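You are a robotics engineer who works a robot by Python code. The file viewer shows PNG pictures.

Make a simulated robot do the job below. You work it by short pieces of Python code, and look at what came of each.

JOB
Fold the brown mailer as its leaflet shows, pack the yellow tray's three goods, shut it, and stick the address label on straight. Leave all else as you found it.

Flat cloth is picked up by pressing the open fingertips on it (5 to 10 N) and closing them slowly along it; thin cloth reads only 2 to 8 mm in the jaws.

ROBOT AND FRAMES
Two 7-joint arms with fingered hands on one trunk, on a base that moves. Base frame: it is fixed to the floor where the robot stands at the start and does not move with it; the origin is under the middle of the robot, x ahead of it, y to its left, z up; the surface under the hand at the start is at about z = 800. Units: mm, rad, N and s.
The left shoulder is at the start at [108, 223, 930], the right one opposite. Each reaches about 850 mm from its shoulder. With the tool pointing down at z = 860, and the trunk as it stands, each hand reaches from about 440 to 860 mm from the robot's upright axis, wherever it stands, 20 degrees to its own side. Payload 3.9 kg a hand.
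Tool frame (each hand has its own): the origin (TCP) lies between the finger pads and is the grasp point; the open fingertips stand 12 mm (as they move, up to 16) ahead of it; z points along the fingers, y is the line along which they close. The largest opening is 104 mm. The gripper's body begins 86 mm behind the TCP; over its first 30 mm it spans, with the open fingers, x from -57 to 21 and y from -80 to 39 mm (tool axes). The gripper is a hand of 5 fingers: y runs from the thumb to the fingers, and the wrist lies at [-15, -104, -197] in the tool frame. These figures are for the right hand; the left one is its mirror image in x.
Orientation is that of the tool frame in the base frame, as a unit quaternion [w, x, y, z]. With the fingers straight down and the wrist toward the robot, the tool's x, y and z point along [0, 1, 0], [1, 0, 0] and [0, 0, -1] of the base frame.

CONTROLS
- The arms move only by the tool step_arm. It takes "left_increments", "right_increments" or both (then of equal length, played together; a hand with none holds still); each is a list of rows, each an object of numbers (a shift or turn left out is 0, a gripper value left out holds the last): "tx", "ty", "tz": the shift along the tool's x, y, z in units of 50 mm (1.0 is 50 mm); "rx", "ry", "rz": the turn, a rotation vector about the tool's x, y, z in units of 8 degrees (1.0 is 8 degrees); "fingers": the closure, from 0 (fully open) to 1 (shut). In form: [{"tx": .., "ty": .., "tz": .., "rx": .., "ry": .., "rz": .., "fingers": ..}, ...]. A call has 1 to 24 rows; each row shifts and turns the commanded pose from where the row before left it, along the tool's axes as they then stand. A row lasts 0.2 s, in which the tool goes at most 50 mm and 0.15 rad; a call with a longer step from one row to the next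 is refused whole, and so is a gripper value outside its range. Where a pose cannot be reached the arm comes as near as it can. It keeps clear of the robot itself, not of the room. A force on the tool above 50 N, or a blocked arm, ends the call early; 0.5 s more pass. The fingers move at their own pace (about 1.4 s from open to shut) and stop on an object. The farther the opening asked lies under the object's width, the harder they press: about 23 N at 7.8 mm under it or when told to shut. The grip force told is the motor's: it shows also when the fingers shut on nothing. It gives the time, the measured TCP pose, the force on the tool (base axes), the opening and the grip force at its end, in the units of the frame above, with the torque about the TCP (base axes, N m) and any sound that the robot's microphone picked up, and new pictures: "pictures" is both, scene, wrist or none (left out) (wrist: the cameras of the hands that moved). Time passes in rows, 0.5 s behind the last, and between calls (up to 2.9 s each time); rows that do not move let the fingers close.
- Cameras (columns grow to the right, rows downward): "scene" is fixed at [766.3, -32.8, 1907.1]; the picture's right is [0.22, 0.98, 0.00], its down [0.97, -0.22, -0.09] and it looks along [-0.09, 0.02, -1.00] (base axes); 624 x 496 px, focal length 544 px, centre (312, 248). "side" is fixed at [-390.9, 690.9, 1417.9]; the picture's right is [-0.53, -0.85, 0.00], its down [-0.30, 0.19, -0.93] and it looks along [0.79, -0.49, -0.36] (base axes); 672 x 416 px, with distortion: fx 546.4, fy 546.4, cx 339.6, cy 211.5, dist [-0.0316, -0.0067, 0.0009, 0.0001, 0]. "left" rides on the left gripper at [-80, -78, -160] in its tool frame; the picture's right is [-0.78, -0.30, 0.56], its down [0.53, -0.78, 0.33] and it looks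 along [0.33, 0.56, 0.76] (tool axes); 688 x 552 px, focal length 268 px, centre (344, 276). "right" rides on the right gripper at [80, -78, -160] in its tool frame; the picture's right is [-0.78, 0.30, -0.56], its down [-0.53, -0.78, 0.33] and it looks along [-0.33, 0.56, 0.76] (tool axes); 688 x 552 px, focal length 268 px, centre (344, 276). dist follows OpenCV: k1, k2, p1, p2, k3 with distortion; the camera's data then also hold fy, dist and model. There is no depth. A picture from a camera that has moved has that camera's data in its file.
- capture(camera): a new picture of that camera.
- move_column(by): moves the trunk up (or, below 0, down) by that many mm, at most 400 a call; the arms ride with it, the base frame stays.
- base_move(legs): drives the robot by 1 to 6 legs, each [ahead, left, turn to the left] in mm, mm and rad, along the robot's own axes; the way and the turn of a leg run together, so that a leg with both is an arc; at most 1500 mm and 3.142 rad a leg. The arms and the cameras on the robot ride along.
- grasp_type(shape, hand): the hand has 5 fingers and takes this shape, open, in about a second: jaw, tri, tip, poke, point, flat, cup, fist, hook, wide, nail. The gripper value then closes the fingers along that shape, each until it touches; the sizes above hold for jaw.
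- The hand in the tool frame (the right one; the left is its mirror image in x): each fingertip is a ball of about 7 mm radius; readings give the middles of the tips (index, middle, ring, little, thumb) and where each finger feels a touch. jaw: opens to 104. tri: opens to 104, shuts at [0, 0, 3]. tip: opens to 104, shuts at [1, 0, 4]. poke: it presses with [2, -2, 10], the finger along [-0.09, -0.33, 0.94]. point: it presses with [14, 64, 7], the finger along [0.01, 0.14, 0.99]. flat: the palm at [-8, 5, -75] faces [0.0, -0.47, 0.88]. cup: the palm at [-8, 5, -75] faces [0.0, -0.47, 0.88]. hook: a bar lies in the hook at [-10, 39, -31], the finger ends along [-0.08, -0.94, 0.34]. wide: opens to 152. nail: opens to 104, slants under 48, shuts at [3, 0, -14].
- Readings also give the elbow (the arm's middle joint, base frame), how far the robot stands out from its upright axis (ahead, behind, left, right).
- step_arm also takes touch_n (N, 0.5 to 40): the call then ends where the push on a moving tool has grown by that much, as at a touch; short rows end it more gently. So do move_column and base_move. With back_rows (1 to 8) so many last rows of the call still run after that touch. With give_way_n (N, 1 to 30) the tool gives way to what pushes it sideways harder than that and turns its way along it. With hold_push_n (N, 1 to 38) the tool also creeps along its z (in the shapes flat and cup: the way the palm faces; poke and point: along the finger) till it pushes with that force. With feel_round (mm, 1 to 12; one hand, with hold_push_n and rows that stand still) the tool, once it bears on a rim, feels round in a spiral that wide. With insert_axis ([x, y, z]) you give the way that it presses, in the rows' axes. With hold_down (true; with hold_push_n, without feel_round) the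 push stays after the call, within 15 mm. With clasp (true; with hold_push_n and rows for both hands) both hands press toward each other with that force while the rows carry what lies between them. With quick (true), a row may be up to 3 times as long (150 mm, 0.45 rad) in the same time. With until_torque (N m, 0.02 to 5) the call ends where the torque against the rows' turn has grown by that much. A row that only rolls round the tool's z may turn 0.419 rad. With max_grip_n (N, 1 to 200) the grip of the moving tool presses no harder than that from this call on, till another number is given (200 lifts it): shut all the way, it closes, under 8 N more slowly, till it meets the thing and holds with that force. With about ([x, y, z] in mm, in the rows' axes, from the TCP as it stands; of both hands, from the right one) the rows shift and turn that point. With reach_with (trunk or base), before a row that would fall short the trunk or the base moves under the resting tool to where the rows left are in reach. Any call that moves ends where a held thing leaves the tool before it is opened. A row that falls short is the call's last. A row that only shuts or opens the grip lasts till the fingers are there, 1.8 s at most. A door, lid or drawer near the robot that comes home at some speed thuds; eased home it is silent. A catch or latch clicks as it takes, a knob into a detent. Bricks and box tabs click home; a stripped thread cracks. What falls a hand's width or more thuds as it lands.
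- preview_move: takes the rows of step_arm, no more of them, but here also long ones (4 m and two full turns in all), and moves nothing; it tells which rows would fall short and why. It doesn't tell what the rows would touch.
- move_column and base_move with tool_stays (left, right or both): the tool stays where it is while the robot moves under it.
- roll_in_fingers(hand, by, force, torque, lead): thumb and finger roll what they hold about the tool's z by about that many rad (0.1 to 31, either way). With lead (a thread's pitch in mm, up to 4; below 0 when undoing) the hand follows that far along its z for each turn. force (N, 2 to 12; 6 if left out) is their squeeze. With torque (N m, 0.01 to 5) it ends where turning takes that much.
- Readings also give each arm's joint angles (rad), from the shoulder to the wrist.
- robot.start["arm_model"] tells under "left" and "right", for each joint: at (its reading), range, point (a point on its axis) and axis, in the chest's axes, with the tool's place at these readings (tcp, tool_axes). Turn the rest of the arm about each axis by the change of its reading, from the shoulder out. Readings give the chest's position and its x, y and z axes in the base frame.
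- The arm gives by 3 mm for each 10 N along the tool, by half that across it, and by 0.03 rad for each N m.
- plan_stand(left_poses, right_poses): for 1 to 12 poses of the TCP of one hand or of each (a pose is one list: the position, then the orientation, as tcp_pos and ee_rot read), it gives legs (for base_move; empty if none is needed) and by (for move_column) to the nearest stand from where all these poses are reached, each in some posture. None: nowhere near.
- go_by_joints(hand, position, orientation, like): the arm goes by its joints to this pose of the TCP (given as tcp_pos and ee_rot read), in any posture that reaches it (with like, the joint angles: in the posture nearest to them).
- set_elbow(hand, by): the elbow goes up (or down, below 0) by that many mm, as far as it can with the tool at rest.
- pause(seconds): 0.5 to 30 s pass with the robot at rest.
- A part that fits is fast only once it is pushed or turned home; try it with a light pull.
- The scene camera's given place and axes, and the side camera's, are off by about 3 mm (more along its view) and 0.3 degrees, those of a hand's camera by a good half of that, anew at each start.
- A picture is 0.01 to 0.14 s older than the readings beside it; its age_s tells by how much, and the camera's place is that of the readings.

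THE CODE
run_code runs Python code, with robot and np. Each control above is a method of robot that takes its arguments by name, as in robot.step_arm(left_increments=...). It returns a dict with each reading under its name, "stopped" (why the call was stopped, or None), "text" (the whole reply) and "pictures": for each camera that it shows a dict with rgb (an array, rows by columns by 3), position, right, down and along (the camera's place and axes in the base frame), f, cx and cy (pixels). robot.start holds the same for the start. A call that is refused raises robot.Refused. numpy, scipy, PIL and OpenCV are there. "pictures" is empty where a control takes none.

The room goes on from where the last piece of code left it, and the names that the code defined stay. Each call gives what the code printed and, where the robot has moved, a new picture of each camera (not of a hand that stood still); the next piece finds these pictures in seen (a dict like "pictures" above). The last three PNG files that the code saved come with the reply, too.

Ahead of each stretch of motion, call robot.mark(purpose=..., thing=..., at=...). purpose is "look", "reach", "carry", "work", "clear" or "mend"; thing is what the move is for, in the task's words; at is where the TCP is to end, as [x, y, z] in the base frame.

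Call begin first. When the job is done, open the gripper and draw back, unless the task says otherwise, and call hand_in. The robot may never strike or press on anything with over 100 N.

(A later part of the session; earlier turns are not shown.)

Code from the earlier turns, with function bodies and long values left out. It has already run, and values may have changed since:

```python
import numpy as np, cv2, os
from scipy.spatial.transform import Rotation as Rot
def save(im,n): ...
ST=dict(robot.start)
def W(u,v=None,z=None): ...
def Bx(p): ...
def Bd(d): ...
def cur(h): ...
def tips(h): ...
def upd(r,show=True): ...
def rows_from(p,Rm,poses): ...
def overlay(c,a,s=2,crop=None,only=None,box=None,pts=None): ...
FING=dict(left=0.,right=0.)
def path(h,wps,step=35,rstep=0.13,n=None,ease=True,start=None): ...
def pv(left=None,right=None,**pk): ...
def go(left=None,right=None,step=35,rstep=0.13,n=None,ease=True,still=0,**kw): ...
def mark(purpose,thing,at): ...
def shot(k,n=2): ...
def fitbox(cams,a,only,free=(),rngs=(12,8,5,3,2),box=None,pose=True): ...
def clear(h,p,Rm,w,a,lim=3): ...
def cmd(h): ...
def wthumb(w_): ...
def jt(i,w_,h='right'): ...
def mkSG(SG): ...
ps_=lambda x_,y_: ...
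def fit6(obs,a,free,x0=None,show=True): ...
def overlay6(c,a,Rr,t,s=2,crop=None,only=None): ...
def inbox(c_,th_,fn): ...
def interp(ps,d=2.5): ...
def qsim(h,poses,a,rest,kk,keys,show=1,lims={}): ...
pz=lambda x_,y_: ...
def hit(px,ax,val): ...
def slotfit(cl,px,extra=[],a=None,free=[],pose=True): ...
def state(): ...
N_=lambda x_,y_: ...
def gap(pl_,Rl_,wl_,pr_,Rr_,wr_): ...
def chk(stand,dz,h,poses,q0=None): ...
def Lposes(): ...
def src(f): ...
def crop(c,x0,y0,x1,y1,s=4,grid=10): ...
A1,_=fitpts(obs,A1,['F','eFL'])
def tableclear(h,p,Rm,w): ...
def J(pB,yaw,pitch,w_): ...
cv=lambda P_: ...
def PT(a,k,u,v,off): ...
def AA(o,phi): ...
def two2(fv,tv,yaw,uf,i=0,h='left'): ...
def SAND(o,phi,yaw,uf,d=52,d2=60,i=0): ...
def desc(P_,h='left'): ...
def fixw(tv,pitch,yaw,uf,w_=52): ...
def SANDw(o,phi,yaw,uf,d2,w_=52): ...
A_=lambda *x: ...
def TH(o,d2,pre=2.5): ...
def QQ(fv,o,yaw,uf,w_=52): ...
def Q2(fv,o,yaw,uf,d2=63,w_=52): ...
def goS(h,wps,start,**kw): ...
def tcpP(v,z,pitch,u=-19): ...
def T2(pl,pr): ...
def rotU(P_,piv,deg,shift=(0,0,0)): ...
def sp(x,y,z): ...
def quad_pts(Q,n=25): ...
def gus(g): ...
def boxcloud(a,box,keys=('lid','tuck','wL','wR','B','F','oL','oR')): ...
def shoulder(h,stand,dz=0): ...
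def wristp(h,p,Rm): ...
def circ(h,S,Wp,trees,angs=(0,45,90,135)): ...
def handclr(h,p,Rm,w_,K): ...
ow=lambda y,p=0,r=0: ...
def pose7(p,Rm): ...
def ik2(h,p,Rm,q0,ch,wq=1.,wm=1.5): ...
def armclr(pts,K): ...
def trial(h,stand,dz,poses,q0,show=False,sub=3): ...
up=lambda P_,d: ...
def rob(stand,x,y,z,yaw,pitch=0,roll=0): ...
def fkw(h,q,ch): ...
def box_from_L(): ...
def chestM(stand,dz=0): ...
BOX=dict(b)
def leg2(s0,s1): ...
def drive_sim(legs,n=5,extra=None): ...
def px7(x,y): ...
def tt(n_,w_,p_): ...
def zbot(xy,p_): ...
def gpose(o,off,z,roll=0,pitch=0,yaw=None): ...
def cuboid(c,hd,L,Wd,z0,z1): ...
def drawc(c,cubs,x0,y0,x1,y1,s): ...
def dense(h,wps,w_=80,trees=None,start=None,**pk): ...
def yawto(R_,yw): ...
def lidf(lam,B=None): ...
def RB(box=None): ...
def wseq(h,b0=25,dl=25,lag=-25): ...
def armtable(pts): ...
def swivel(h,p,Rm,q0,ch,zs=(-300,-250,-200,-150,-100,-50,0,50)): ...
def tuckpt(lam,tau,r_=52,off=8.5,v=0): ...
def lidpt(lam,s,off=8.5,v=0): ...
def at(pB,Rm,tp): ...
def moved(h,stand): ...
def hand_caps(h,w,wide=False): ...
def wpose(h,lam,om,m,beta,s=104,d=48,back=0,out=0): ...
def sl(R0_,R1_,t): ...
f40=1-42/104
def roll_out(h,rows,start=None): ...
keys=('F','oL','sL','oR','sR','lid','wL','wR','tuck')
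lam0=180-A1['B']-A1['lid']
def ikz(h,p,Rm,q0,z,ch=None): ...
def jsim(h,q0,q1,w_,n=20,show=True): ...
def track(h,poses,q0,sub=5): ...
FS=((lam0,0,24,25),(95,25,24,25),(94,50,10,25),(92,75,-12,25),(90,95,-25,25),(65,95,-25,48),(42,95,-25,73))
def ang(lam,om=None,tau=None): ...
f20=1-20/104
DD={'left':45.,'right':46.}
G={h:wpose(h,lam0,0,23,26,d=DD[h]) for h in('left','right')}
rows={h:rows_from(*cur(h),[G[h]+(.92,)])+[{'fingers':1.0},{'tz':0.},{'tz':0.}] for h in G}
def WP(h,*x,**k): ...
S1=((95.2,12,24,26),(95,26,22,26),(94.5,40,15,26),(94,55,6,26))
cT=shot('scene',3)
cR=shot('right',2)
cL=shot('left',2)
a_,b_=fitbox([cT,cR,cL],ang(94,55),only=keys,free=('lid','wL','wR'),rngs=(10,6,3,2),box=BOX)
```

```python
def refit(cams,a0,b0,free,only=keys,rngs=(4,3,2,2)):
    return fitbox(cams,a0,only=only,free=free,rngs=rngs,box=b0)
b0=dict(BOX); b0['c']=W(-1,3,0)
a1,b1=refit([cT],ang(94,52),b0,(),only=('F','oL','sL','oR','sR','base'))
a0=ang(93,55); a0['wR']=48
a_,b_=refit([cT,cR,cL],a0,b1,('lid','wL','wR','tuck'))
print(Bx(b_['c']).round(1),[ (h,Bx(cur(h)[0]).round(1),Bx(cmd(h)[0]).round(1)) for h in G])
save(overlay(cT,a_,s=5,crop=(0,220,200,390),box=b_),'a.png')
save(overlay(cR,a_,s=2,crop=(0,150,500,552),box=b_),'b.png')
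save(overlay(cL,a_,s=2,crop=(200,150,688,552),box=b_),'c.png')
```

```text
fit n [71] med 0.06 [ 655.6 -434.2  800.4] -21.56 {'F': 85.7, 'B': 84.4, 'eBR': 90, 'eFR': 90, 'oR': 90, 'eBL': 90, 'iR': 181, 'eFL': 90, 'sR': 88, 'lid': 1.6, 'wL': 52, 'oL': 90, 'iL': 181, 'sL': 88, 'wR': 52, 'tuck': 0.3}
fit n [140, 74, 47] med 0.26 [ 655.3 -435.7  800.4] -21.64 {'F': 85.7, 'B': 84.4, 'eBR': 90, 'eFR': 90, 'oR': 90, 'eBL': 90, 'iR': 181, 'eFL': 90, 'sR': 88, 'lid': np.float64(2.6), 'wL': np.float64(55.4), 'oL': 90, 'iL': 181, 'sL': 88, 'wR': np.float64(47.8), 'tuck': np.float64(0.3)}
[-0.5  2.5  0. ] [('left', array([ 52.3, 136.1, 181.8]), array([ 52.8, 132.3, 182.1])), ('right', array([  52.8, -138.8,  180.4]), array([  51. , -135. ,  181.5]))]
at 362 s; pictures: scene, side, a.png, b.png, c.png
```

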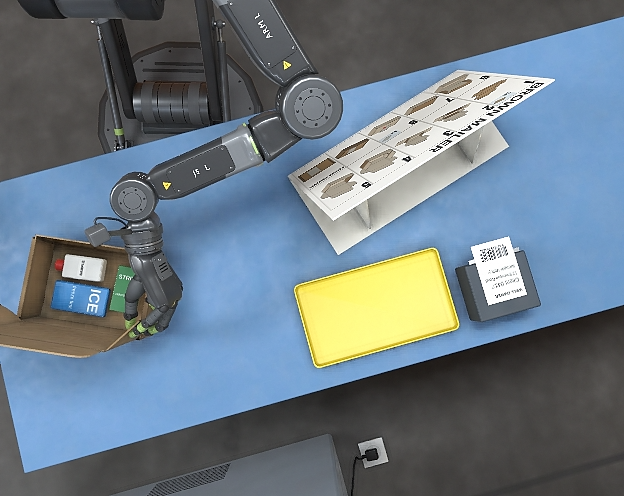

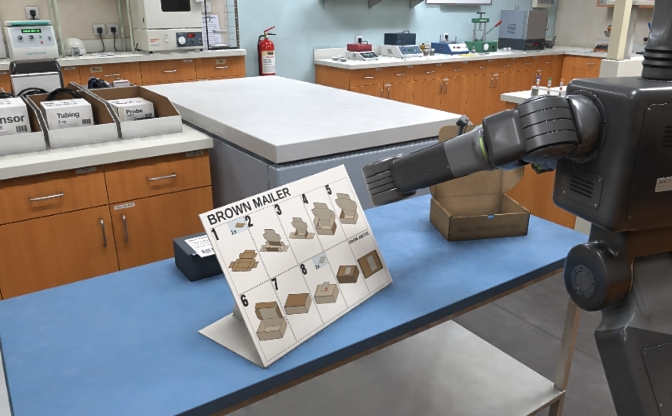

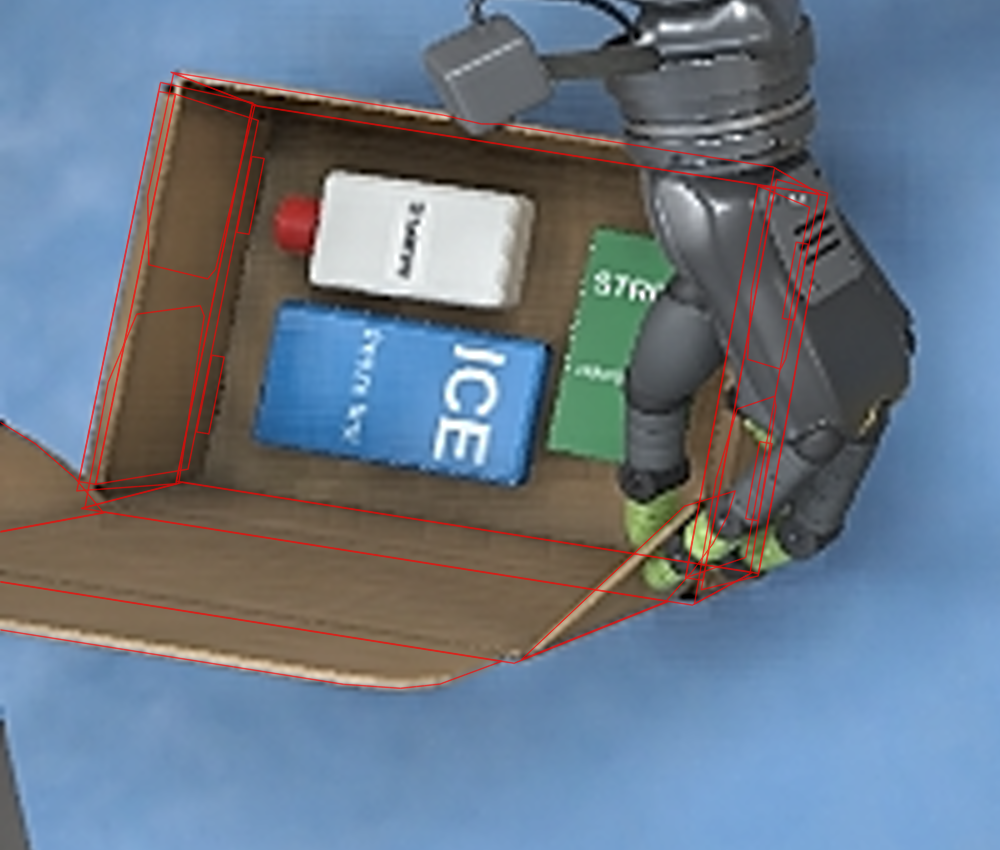

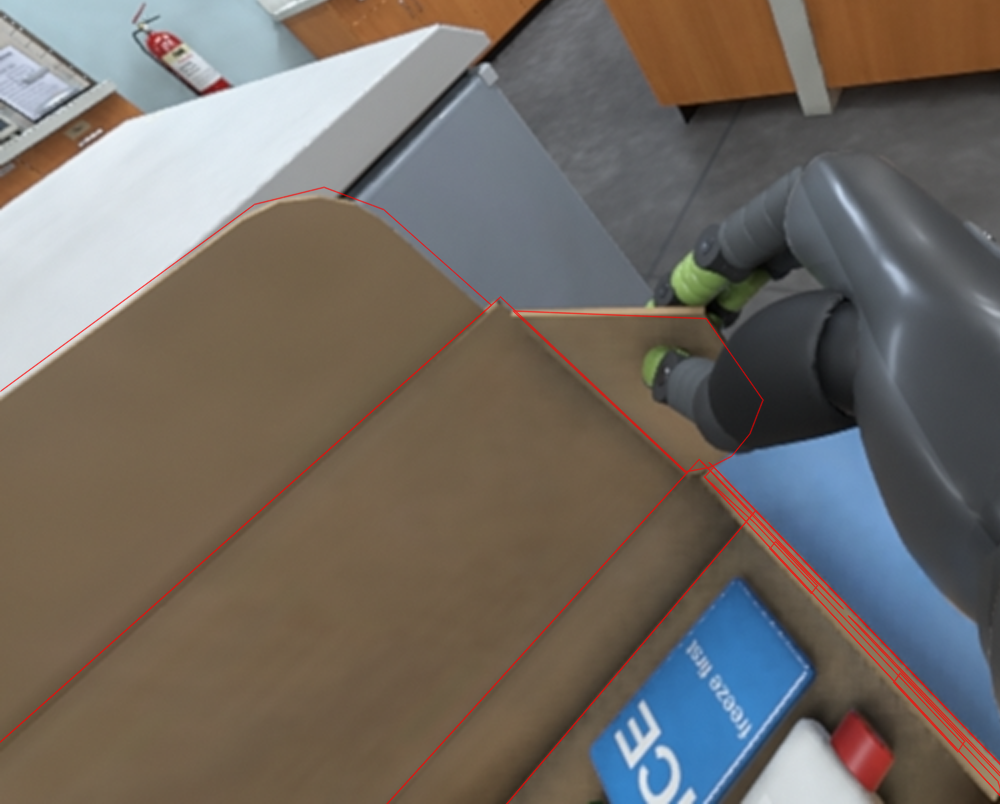

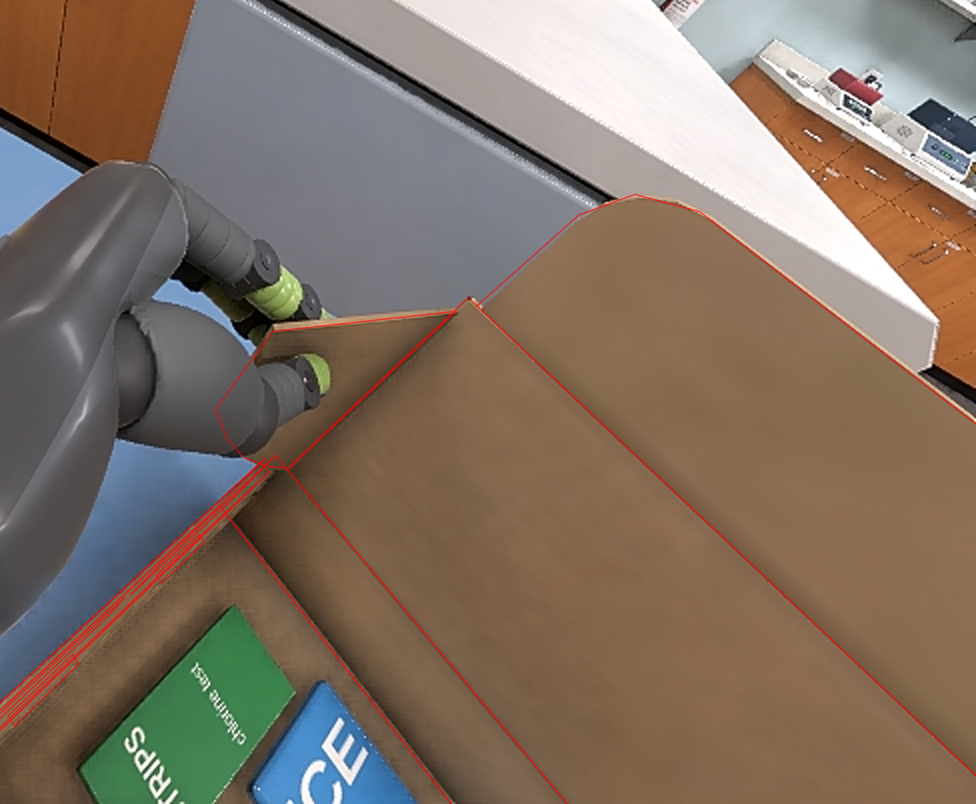

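```python
a0=dict(a_); a0['B']=87; a0['lid']=0
a_,b_=refit([cT,cR,cL],a0,b1,('B','lid','wL','wR','tuck'),only=keys+('B',))
BOX.update(b_); A1['B']=float(np.clip(a_['B'],85.5,88)); print(A1['B'])
def gocmd(left=None,right=None,still=0,step=10,rstep=.08,ease=True,**kw):
    a={h:w_ for h,w_ in(('left',left),('right',right)) if w_}; s0_={h:cmd(h) for h in a}
    N=max(len(path(h,a[h],start=s0_[h],step=step,rstep=rstep,ease=ease)[0]) for h in a)
    o={h:path(h,a[h],start=s0_[h],step=step,rstep=rstep,n=N,ease=ease) for h in a}
    if kw.pop('preview',False): print(N,robot.preview_move(**{h+'_increments':v[0] for h,v in o.items()})['text'].split('\n')[0]); return
    r_=upd(robot.step_arm(**{h+'_increments':v[0]+[{'tx':0.}]*still for h,v in o.items()},**kw))
    for h,v in o.items(): FING[h]=v[1]
    return r_
S2=((92.5,70,-7,26),(91,84,-17,26),(88,95,-24,27))
P2={h:[WP(h,*x,out=-4) for x in S2] for h in G}
print(gap(*P2['left'][-1],3,*P2['right'][-1],3))
gocmd(**P2,step=9,rstep=.07,preview=True)
mark('work','brown mailer (fold the lid wings in)',P2['right'][-1][0])
r=gocmd(**P2,step=9,rstep=.07)
for h in G: print(ST[h+'_joint angles'],ST[h+'_elbow'],Bx(P2[h][-1][0]).round(1))
cT=shot('scene',3); cR=shot('right',2); cL=shot('left',2)
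a_,b_=refit([cT,cR,cL],ang(88,94),BOX,('lid','wL','wR','tuck'))
save(overlay(cT,a_,s=5,crop=(0,220,200,390),box=b_),'a.png')
save(overlay(cR,a_,s=2,crop=(0,150,500,552),box=b_),'b.png')
save(overlay(cL,a_,s=2,crop=(200,150,688,552),box=b_),'c.png')
```

```text
fit n [147, 74, 47] med 0.26 [ 655.3 -435.7  800.4] -21.63 {'F': 85.7, 'B': np.float64(84.5), 'eBR': 90, 'eFR': 90, 'oR': 90, 'eBL': 90, 'iR': 181, 'eFL': 90, 'sR': 88, 'lid': np.float64(2.4), 'wL': np.float64(55.1), 'oL': 90, 'iL': 181, 'sL': 88, 'wR': np.float64(47.6), 'tuck': np.float64(0.4)}
85.5
(np.float64(49.0), 'wrist', 'wrist')
7 every row is in reach
t 363.4 stopped: None
  l tcpB [ 30.6 104.4 179.1] F [-0.5  5.7  1.4] w 0.1 gf 7.8 idx [ 40.6 110.3 184. ] th [ 31.1  96.6 179.3]
  r tcpB [  29.9 -103.9  178.3] F [-0.3 -6.3 -0.3] w 1.7 gf 7.9 idx [  41.  -109.1  184. ] th [ 30.9 -94.4 178.8]
   | left_touch: [[-8.6, 3.2, 6.1], [8.1, 4.2, 7.7], -, -, [-0.1, -3.9, -1.5]]
   | right_touch: [[9.8, 2.4, 6.9], [-5.0, 3.1, 8.7], -, -, [2.0, -4.7, -3.7]]
   | left joints allow a turn about the tool's z of: [4.014, -1.745]
   | right joints allow a turn about the tool's z of: [0.698, -3.84]
[0.777, 0.461, -1.096, 1.857, -0.216, -1.464, 2.752] [445.0, -15.5, 1006.0] [ 31.3  99.2 177.8]
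[0.412, 0.093, -0.684, 1.862, -0.707, -1.56, 2.454] [233.0, -575.5, 925.5] [ 30.3 -99.1 177.8]
fit n [173, 2, 1] med 0.21 [ 651.2 -433.4  800.4] -21.8 {'F': 85.7, 'B': 85.5, 'eBR': 90, 'eFR': 90, 'oR': 90, 'eBL': 90, 'iR': 181, 'eFL': 90, 'sR': 88, 'lid': np.float64(4.3), 'wL': np.float64(92.2), 'oL': 90, 'iL': 181, 'sL': 88, 'wR': np.float64(95.6), 'tuck': np.float64(0.1)}
at 363 s; pictures: scene, right, left, side, a.png, b.png, c.png
```

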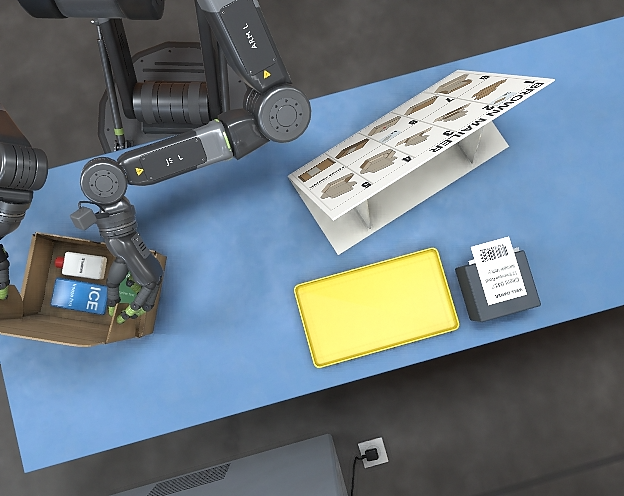

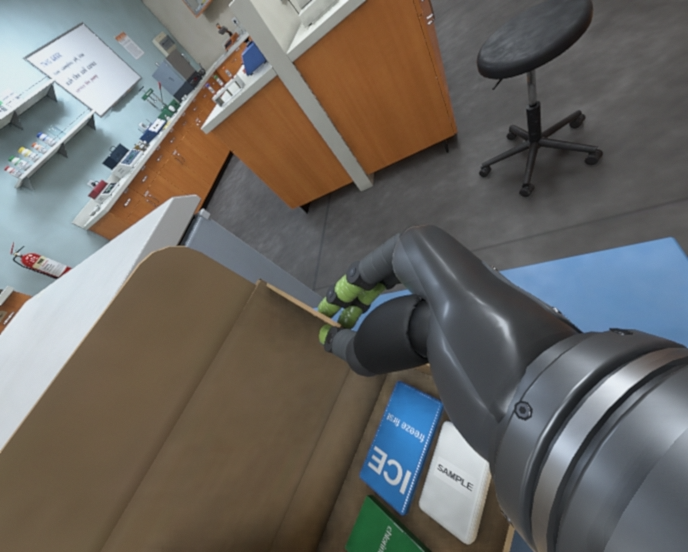

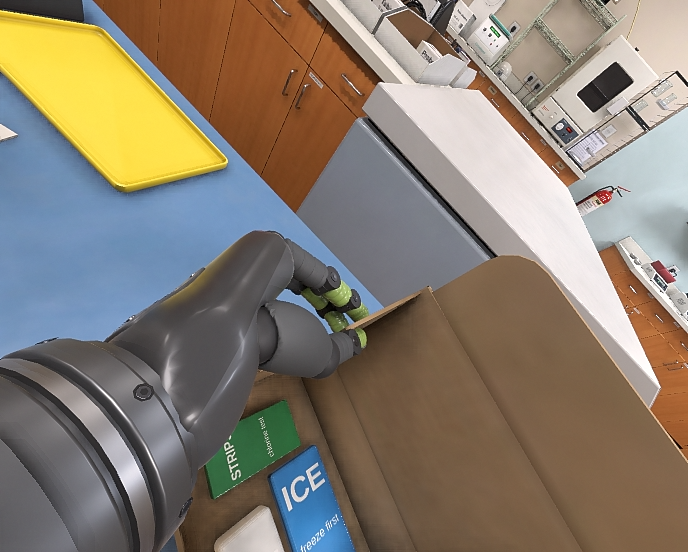

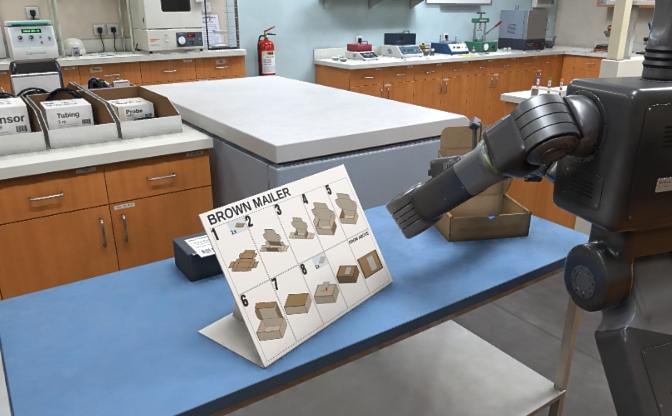

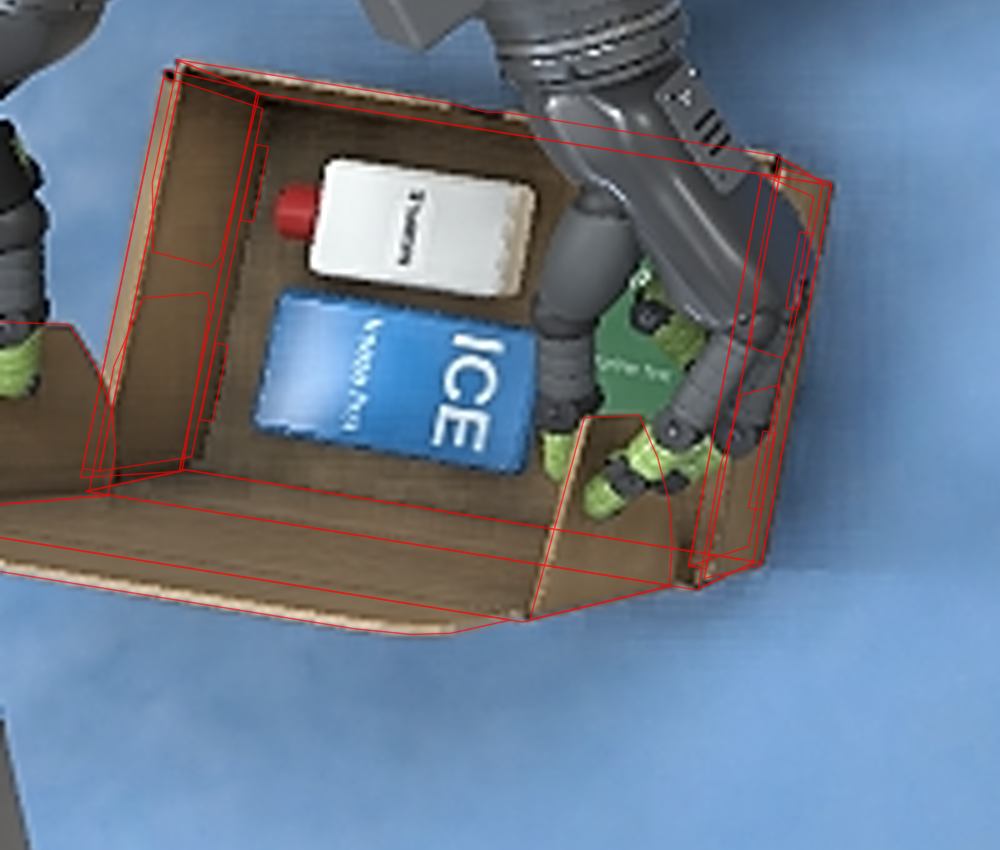

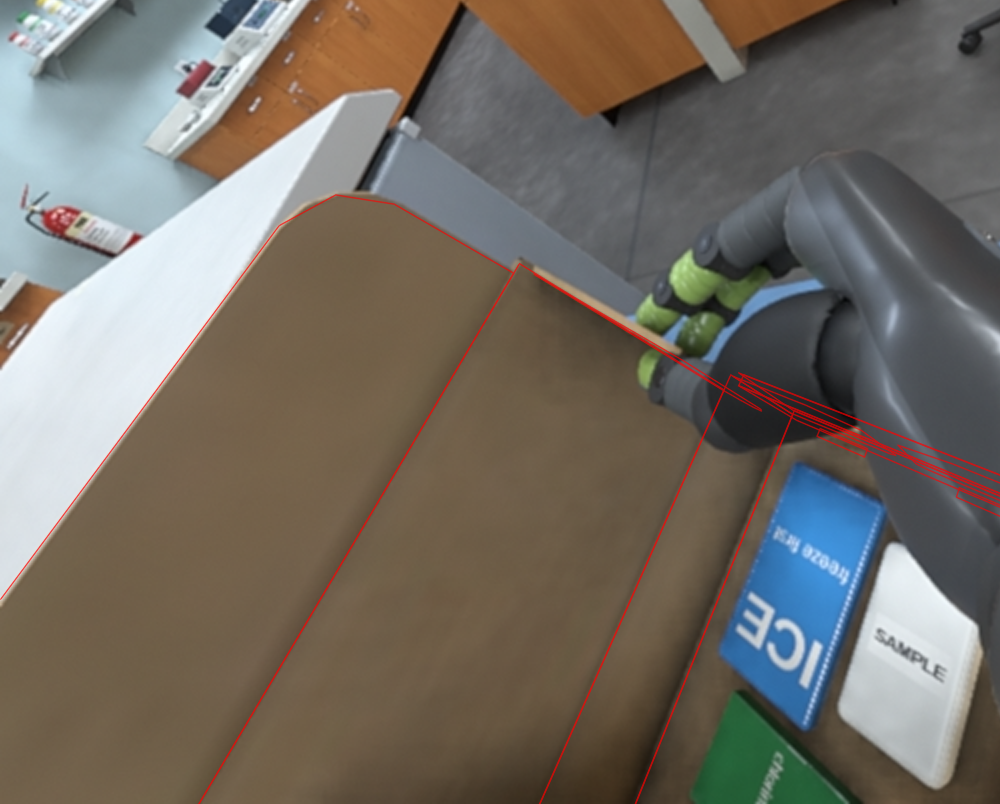

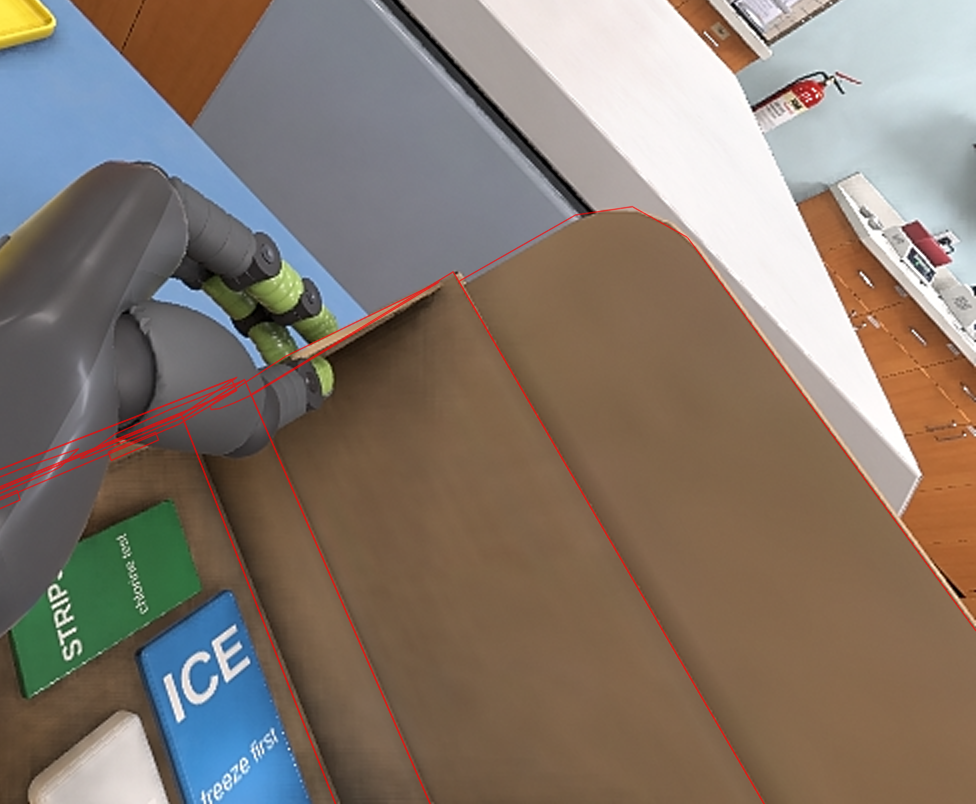

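```python
BOX.update(b_); lamN=180-a_['B']-a_['lid']; print(lamN)
def sd(h,lam):
    p,Rm=cur(h); P=Bx(p+Rm@A_(0,-1,3.3)); H,e,n=lidf(lam); return ((P-H)@e).round(1),((P-H)@n).round(1),P[1].round(1)
print([sd(h,lamN) for h in G])
def arc(h,dl,tilt=0,dv=0,start=None):
    """commanded pose with the pinch point turned about the lid hinge by dl degrees (closing), hand tilted down by tilt"""
    p,Rm=start or CM[h]; P=Bx(p+Rm@A_(0,-1,3.3)); H=lidf(90)[0]
    Q=H+Rot.from_euler('y',-np.radians(dl)).as_matrix()@(P-H)+A_(0,dv,0)
    R2=RB()@Rot.from_euler('y',np.radians(tilt)).as_matrix()@RB().T@Rm
    return W(*Q)-R2@A_(0,-1,3.3),R2
CM={h:cmd(h) for h in G}
P3={h:[arc(h,dl,dv=(-.5 if h=='left' else 0)) for dl in (10,20,30)] for h in G}
print([Bx(x[0]).round() for x in P3['right']])
gocmd(**P3,step=9,preview=True)
mark('work','brown mailer (bring the lid down, wings inside)',P3['right'][-1][0])
r=gocmd(**P3,step=9)
cT=shot('scene',3); cR=shot('right',2); cL=shot('left',2); cD=shot('side',3)
a1,b1=refit([cT],ang(62,93),BOX,(),only=('F','oL','sL','oR','sR'),rngs=(6,4,3,2))
a_,b_=refit([cT,cR,cL],ang(62,93),b1,('lid','wL','wR','tuck'),rngs=(6,4,3,2))
print(Bx(b_['c']).round(1),180-a_['B']-a_['lid'])
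save(overlay(cT,a_,s=5,crop=(0,220,200,390),box=b_),'a.png')
save(overlay(cR,a_,s=2,crop=(0,150,500,552),box=b_),'b.png')
save(overlay(cL,a_,s=2,crop=(200,150,688,552),box=b_),'c.png')
```

```text
90.19629623219222
[(np.float64(103.7), np.float64(45.1), np.float64(101.9)), (np.float64(102.9), np.float64(45.1), np.float64(-102.4))]
[array([  18., -100.,  169.]), array([   3., -100.,  156.]), array([ -10., -100.,  142.])]
8 every row is in reach
t 365.4 stopped: None
  l tcpB [-11.5 104.2 148. ] F [-1.7  4.4  4.9] w 1.1 gf 7.8 idx [ -1.3 110.1 154. ] th [-11.   96.4 148.2]
  r tcpB [ -12.4 -104.5  145.8] F [-2.5 -6.6  4.6] w 2.2 gf 8.1 idx [  -1.4 -109.7  151.6] th [-12.7 -95.4 146.5]
   | left_touch: [[-10.1, 2.6, 5.7], [7.4, 2.8, 5.7], -, -, [0.6, -9.9, -19.1]]
   | right_touch: [[10.5, 2.1, 6.0], [-5.8, 2.4, 8.7], -, -, [0.7, -10.4, -18.8]]
   | left joints allow a turn about the tool's z of: [4.014, -1.745]
   | right joints allow a turn about the tool's z of: [0.698, -4.014]
fit n [69] med 0.31 [ 651.2 -432.7  800.4] -21.63 {'F': 85.7, 'B': 85.5, 'eBR': 90, 'eFR': 90, 'oR': 90, 'eBL': 90, 'iR': 181, 'eFL': 90, 'sR': 88, 'lid': 32.5, 'wL': 93, 'oL': 90, 'iL': 181, 'sL': 88, 'wR': 93, 'tuck': 0.3}
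fit n [95, 15, 26] med 0.54 [ 652.7 -433.3  800.4] -21.46 {'F': 85.7, 'B': 85.5, 'eBR': 90, 'eFR': 90, 'oR': 90, 'eBL': 90, 'iR': 181, 'eFL': 90, 'sR': 88, 'lid': np.float64(34.8), 'wL': np.float64(96.7), 'oL': 90, 'iL': 181, 'sL': 88, 'wR': np.float64(90.5), 'tuck': np.float64(-1.3)}
[1.4 0.6 0. ] 59.7477302398329
at 365 s; pictures: scene, right, left, side, a.png, b.png, c.png
```

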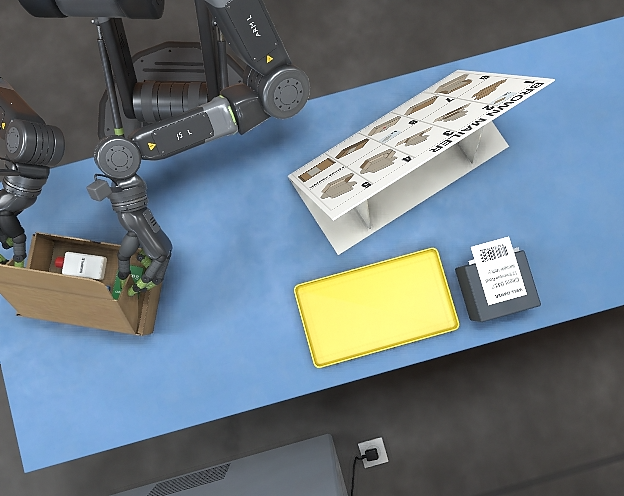

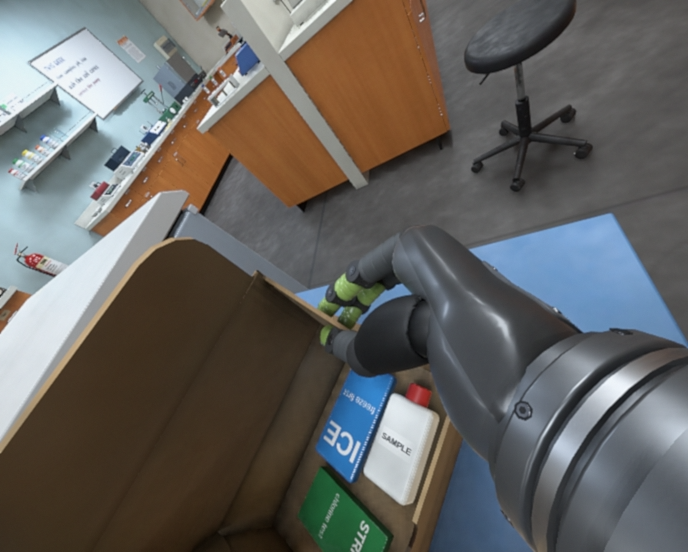

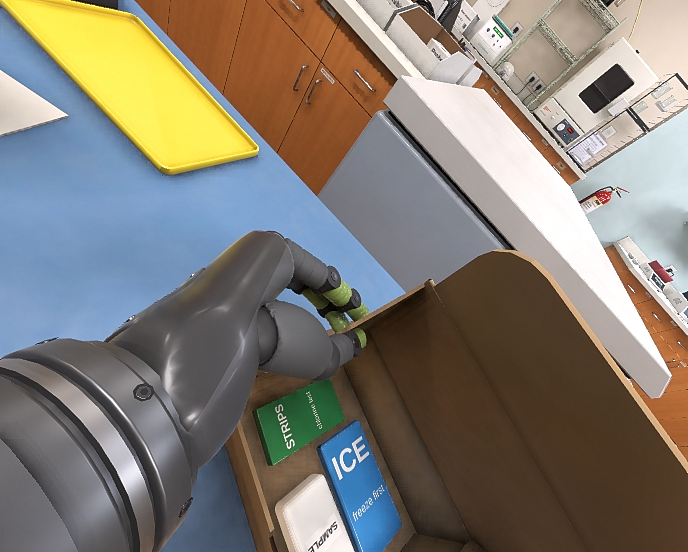

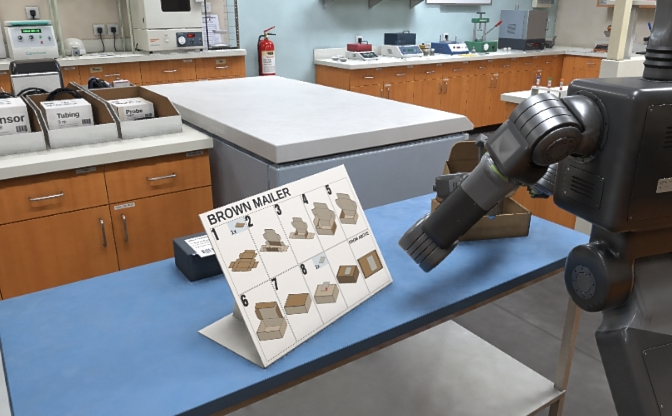

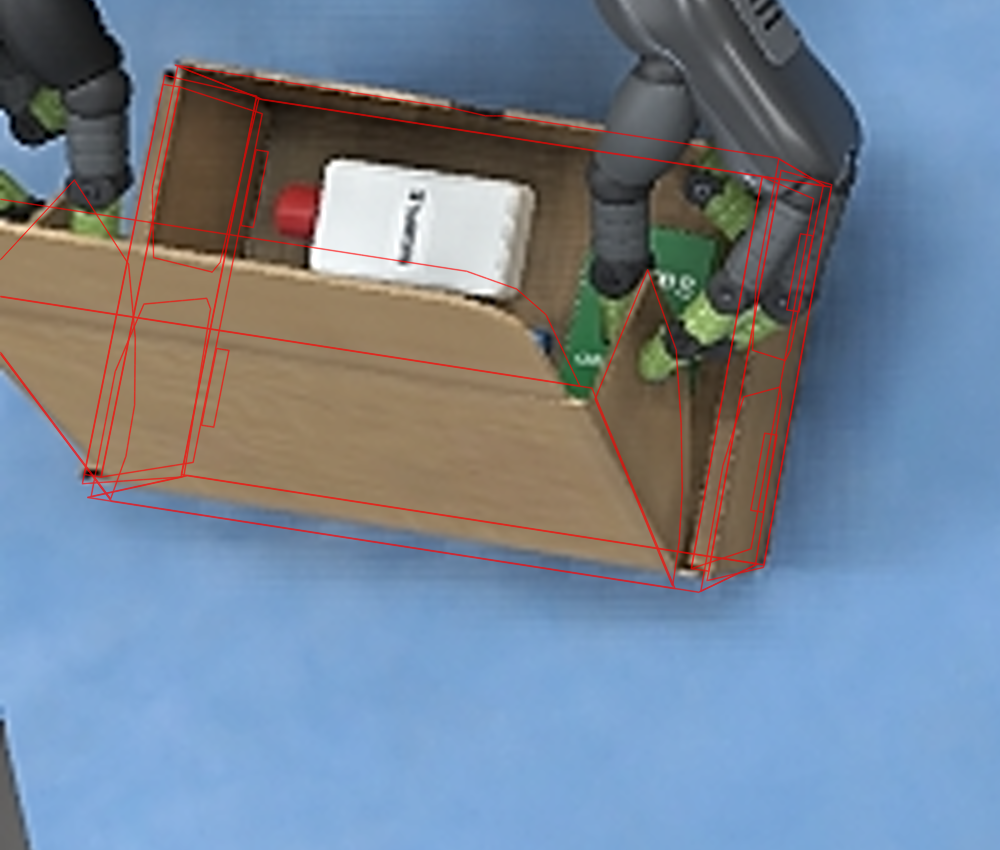

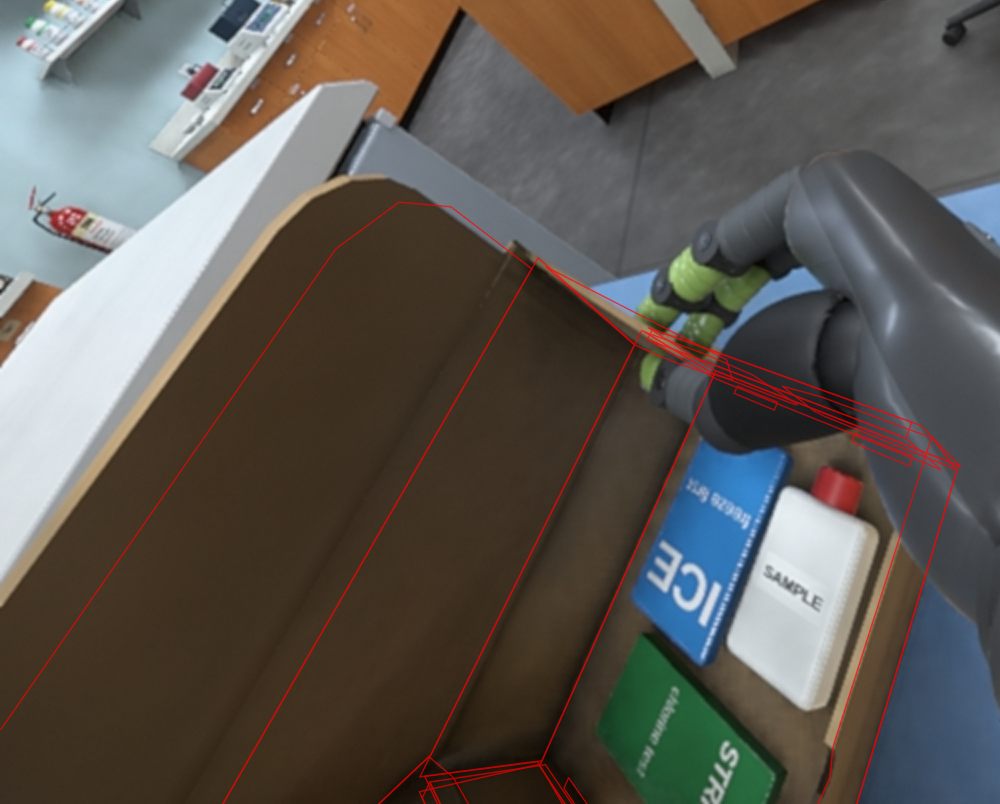

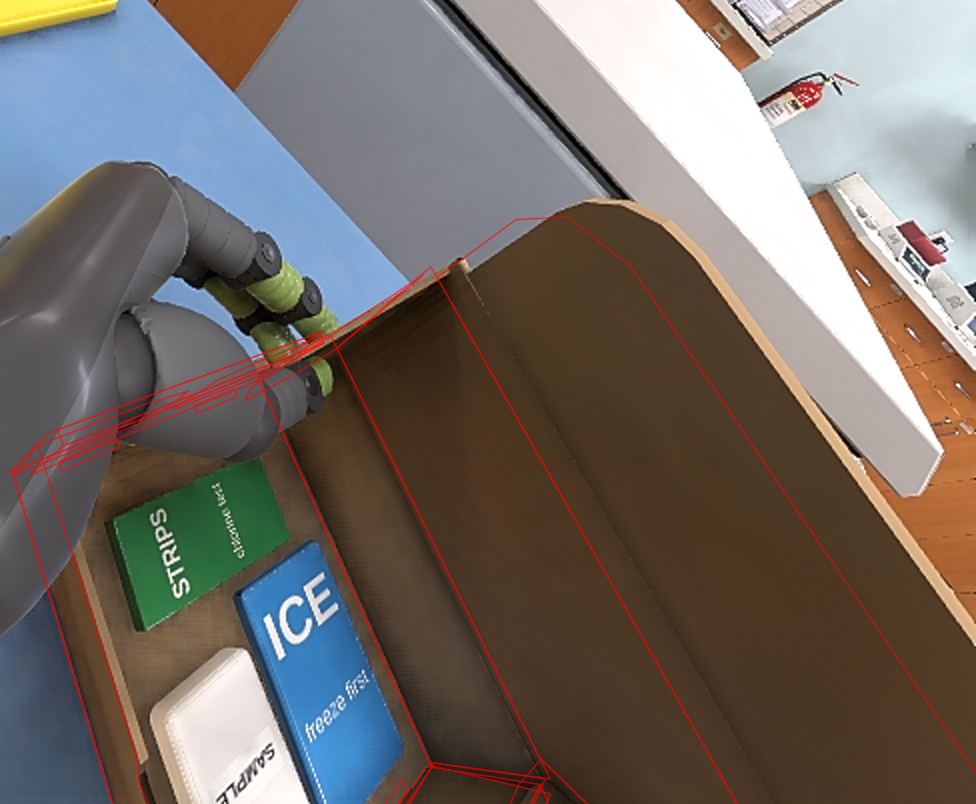

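```python
A1['B']=90.5
a_,b_=refit([cT,cR,cL],ang(64,93),b1,('B','lid','wL','wR','tuck'),only=keys,rngs=(5,3,2,2))
lamN=180-a_['B']-a_['lid']; print(Bx(b_['c']).round(1),lamN,ST['left_moment'],ST['right_moment'])
save(np.hstack([overlay(cT,a_,s=10,crop=(105,265,175,345),box=b_,only=('wL','sL','lid')),crop(cT,105,265,175,345,10)]),'a.png')
save(overlay(cR,a_,s=2,crop=(0,150,500,552),box=b_),'b.png')
save(crop(cT,0,240,60,330,10),'c.png')
```

```text
fit n [121, 18, 17] med 0.24 [ 652.4 -434.6  800.4] -21.91 {'F': 85.7, 'B': np.float64(90.3), 'eBR': 90, 'eFR': 90, 'oR': 90, 'eBL': 90, 'iR': 181, 'eFL': 90, 'sR': 88, 'lid': np.float64(25.6), 'wL': np.float64(93.0), 'oL': 90, 'iL': 181, 'sL': 88, 'wR': np.float64(95.3), 'tuck': np.float64(6.8)}
[ 1.6 -0.7  0. ] 64.16445381709327 [-0.05, -0.16, 0.2] [-0.12, -0.14, -0.22]
at 365 s; pictures: a.png, b.png, c.png
```

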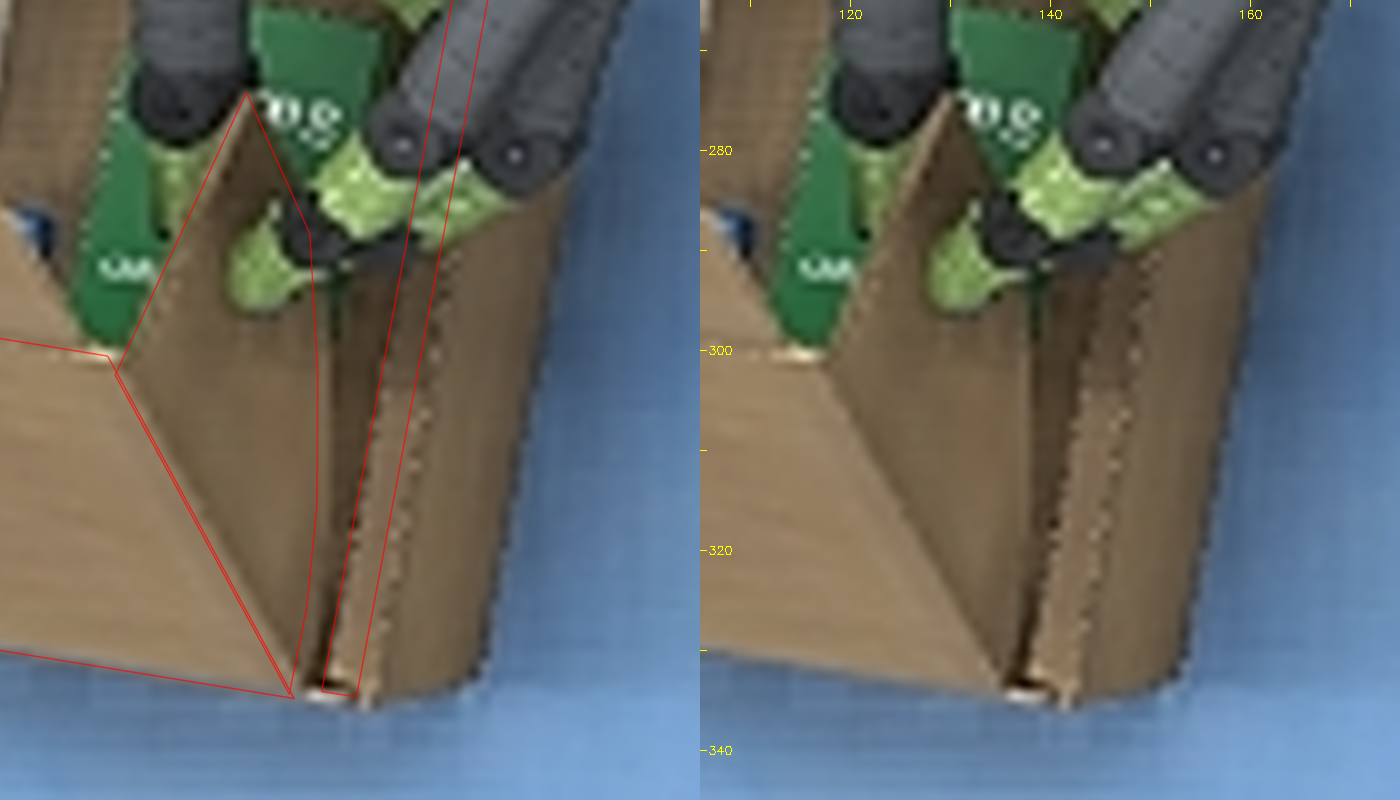

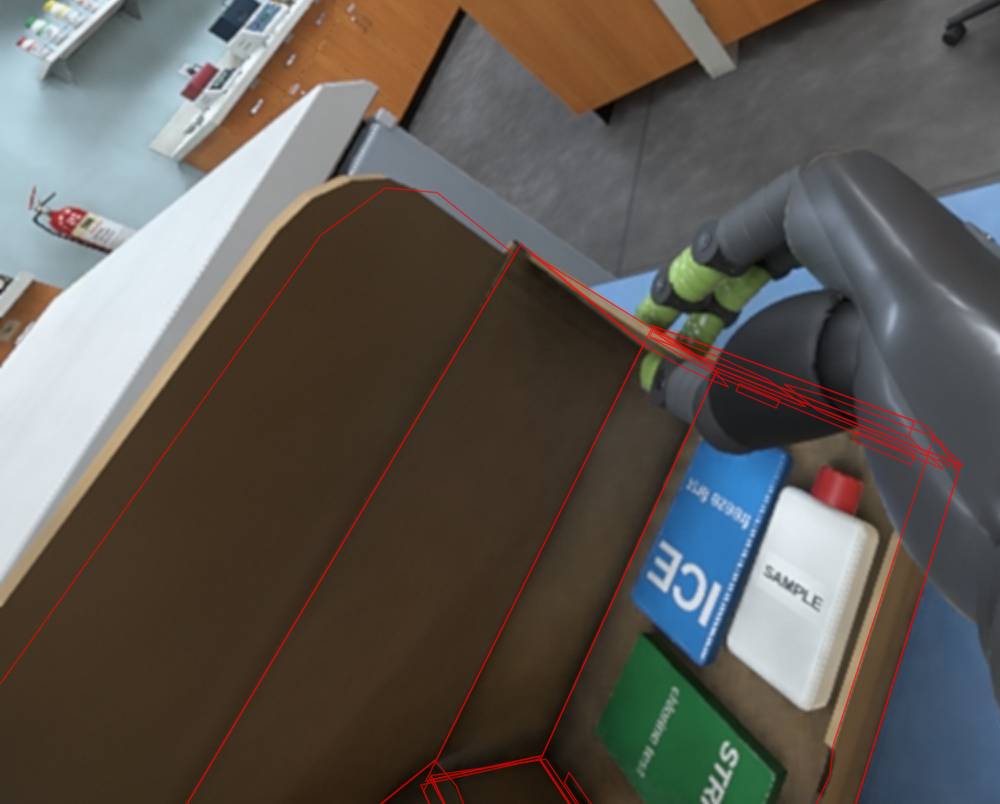

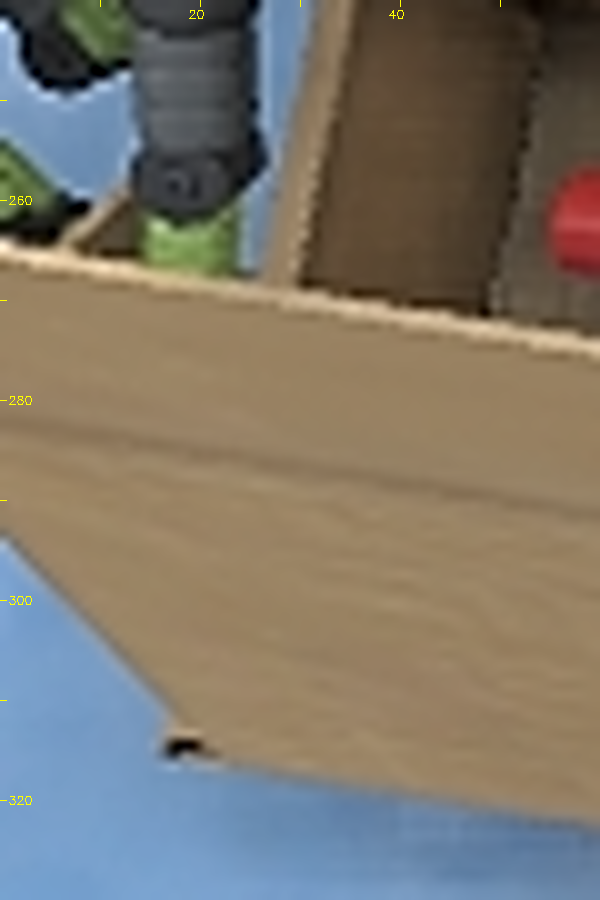

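```python
BOX.update(b_); A1['B']=90.3
def wrench(sec=1.0):
    r_=upd(robot.pause(seconds=sec),show=False); out={}
    for h in('left','right'):
        out[h]=(Bd(r_[h+'_mean force']),Bd(r_[h+'_moment']),Bx(r_[h+'_tcp_pos']))
    return out
def crease(wr,lam):
    H,e,n=lidf(lam); tot=0
    for h,sg in(('left',1),('right',-1)):
        F,M,P=wr[h]; Tl=(np.cross((P-H)/1000,F)+M)[1]; Tw=(np.cross((P-H-A_(0,sg*106,0))/1000,F)+M)@e*(-sg); tot+=Tl
        print(h,'F',F.round(2),'M',M.round(2),'lid',round(Tl,3),'wing',round(Tw,3))
    print('lid total',round(tot,3))
wr=wrench(); crease(wr,lamN); print([sd(h,lamN) for h in G])
```

```text
left F [-1.26  5.02  4.52] M [ 0.01 -0.19  0.22] lid 0.124 wing 0.051
right F [-2.14 -5.26  4.67] M [-0.08 -0.16 -0.24] lid 0.108 wing 0.08
lid total 0.232
[(np.float64(102.9), np.float64(46.9), np.float64(102.8)), (np.float64(101.1), np.float64(48.1), np.float64(-101.5))]
at 366 s; pictures: scene, side
```

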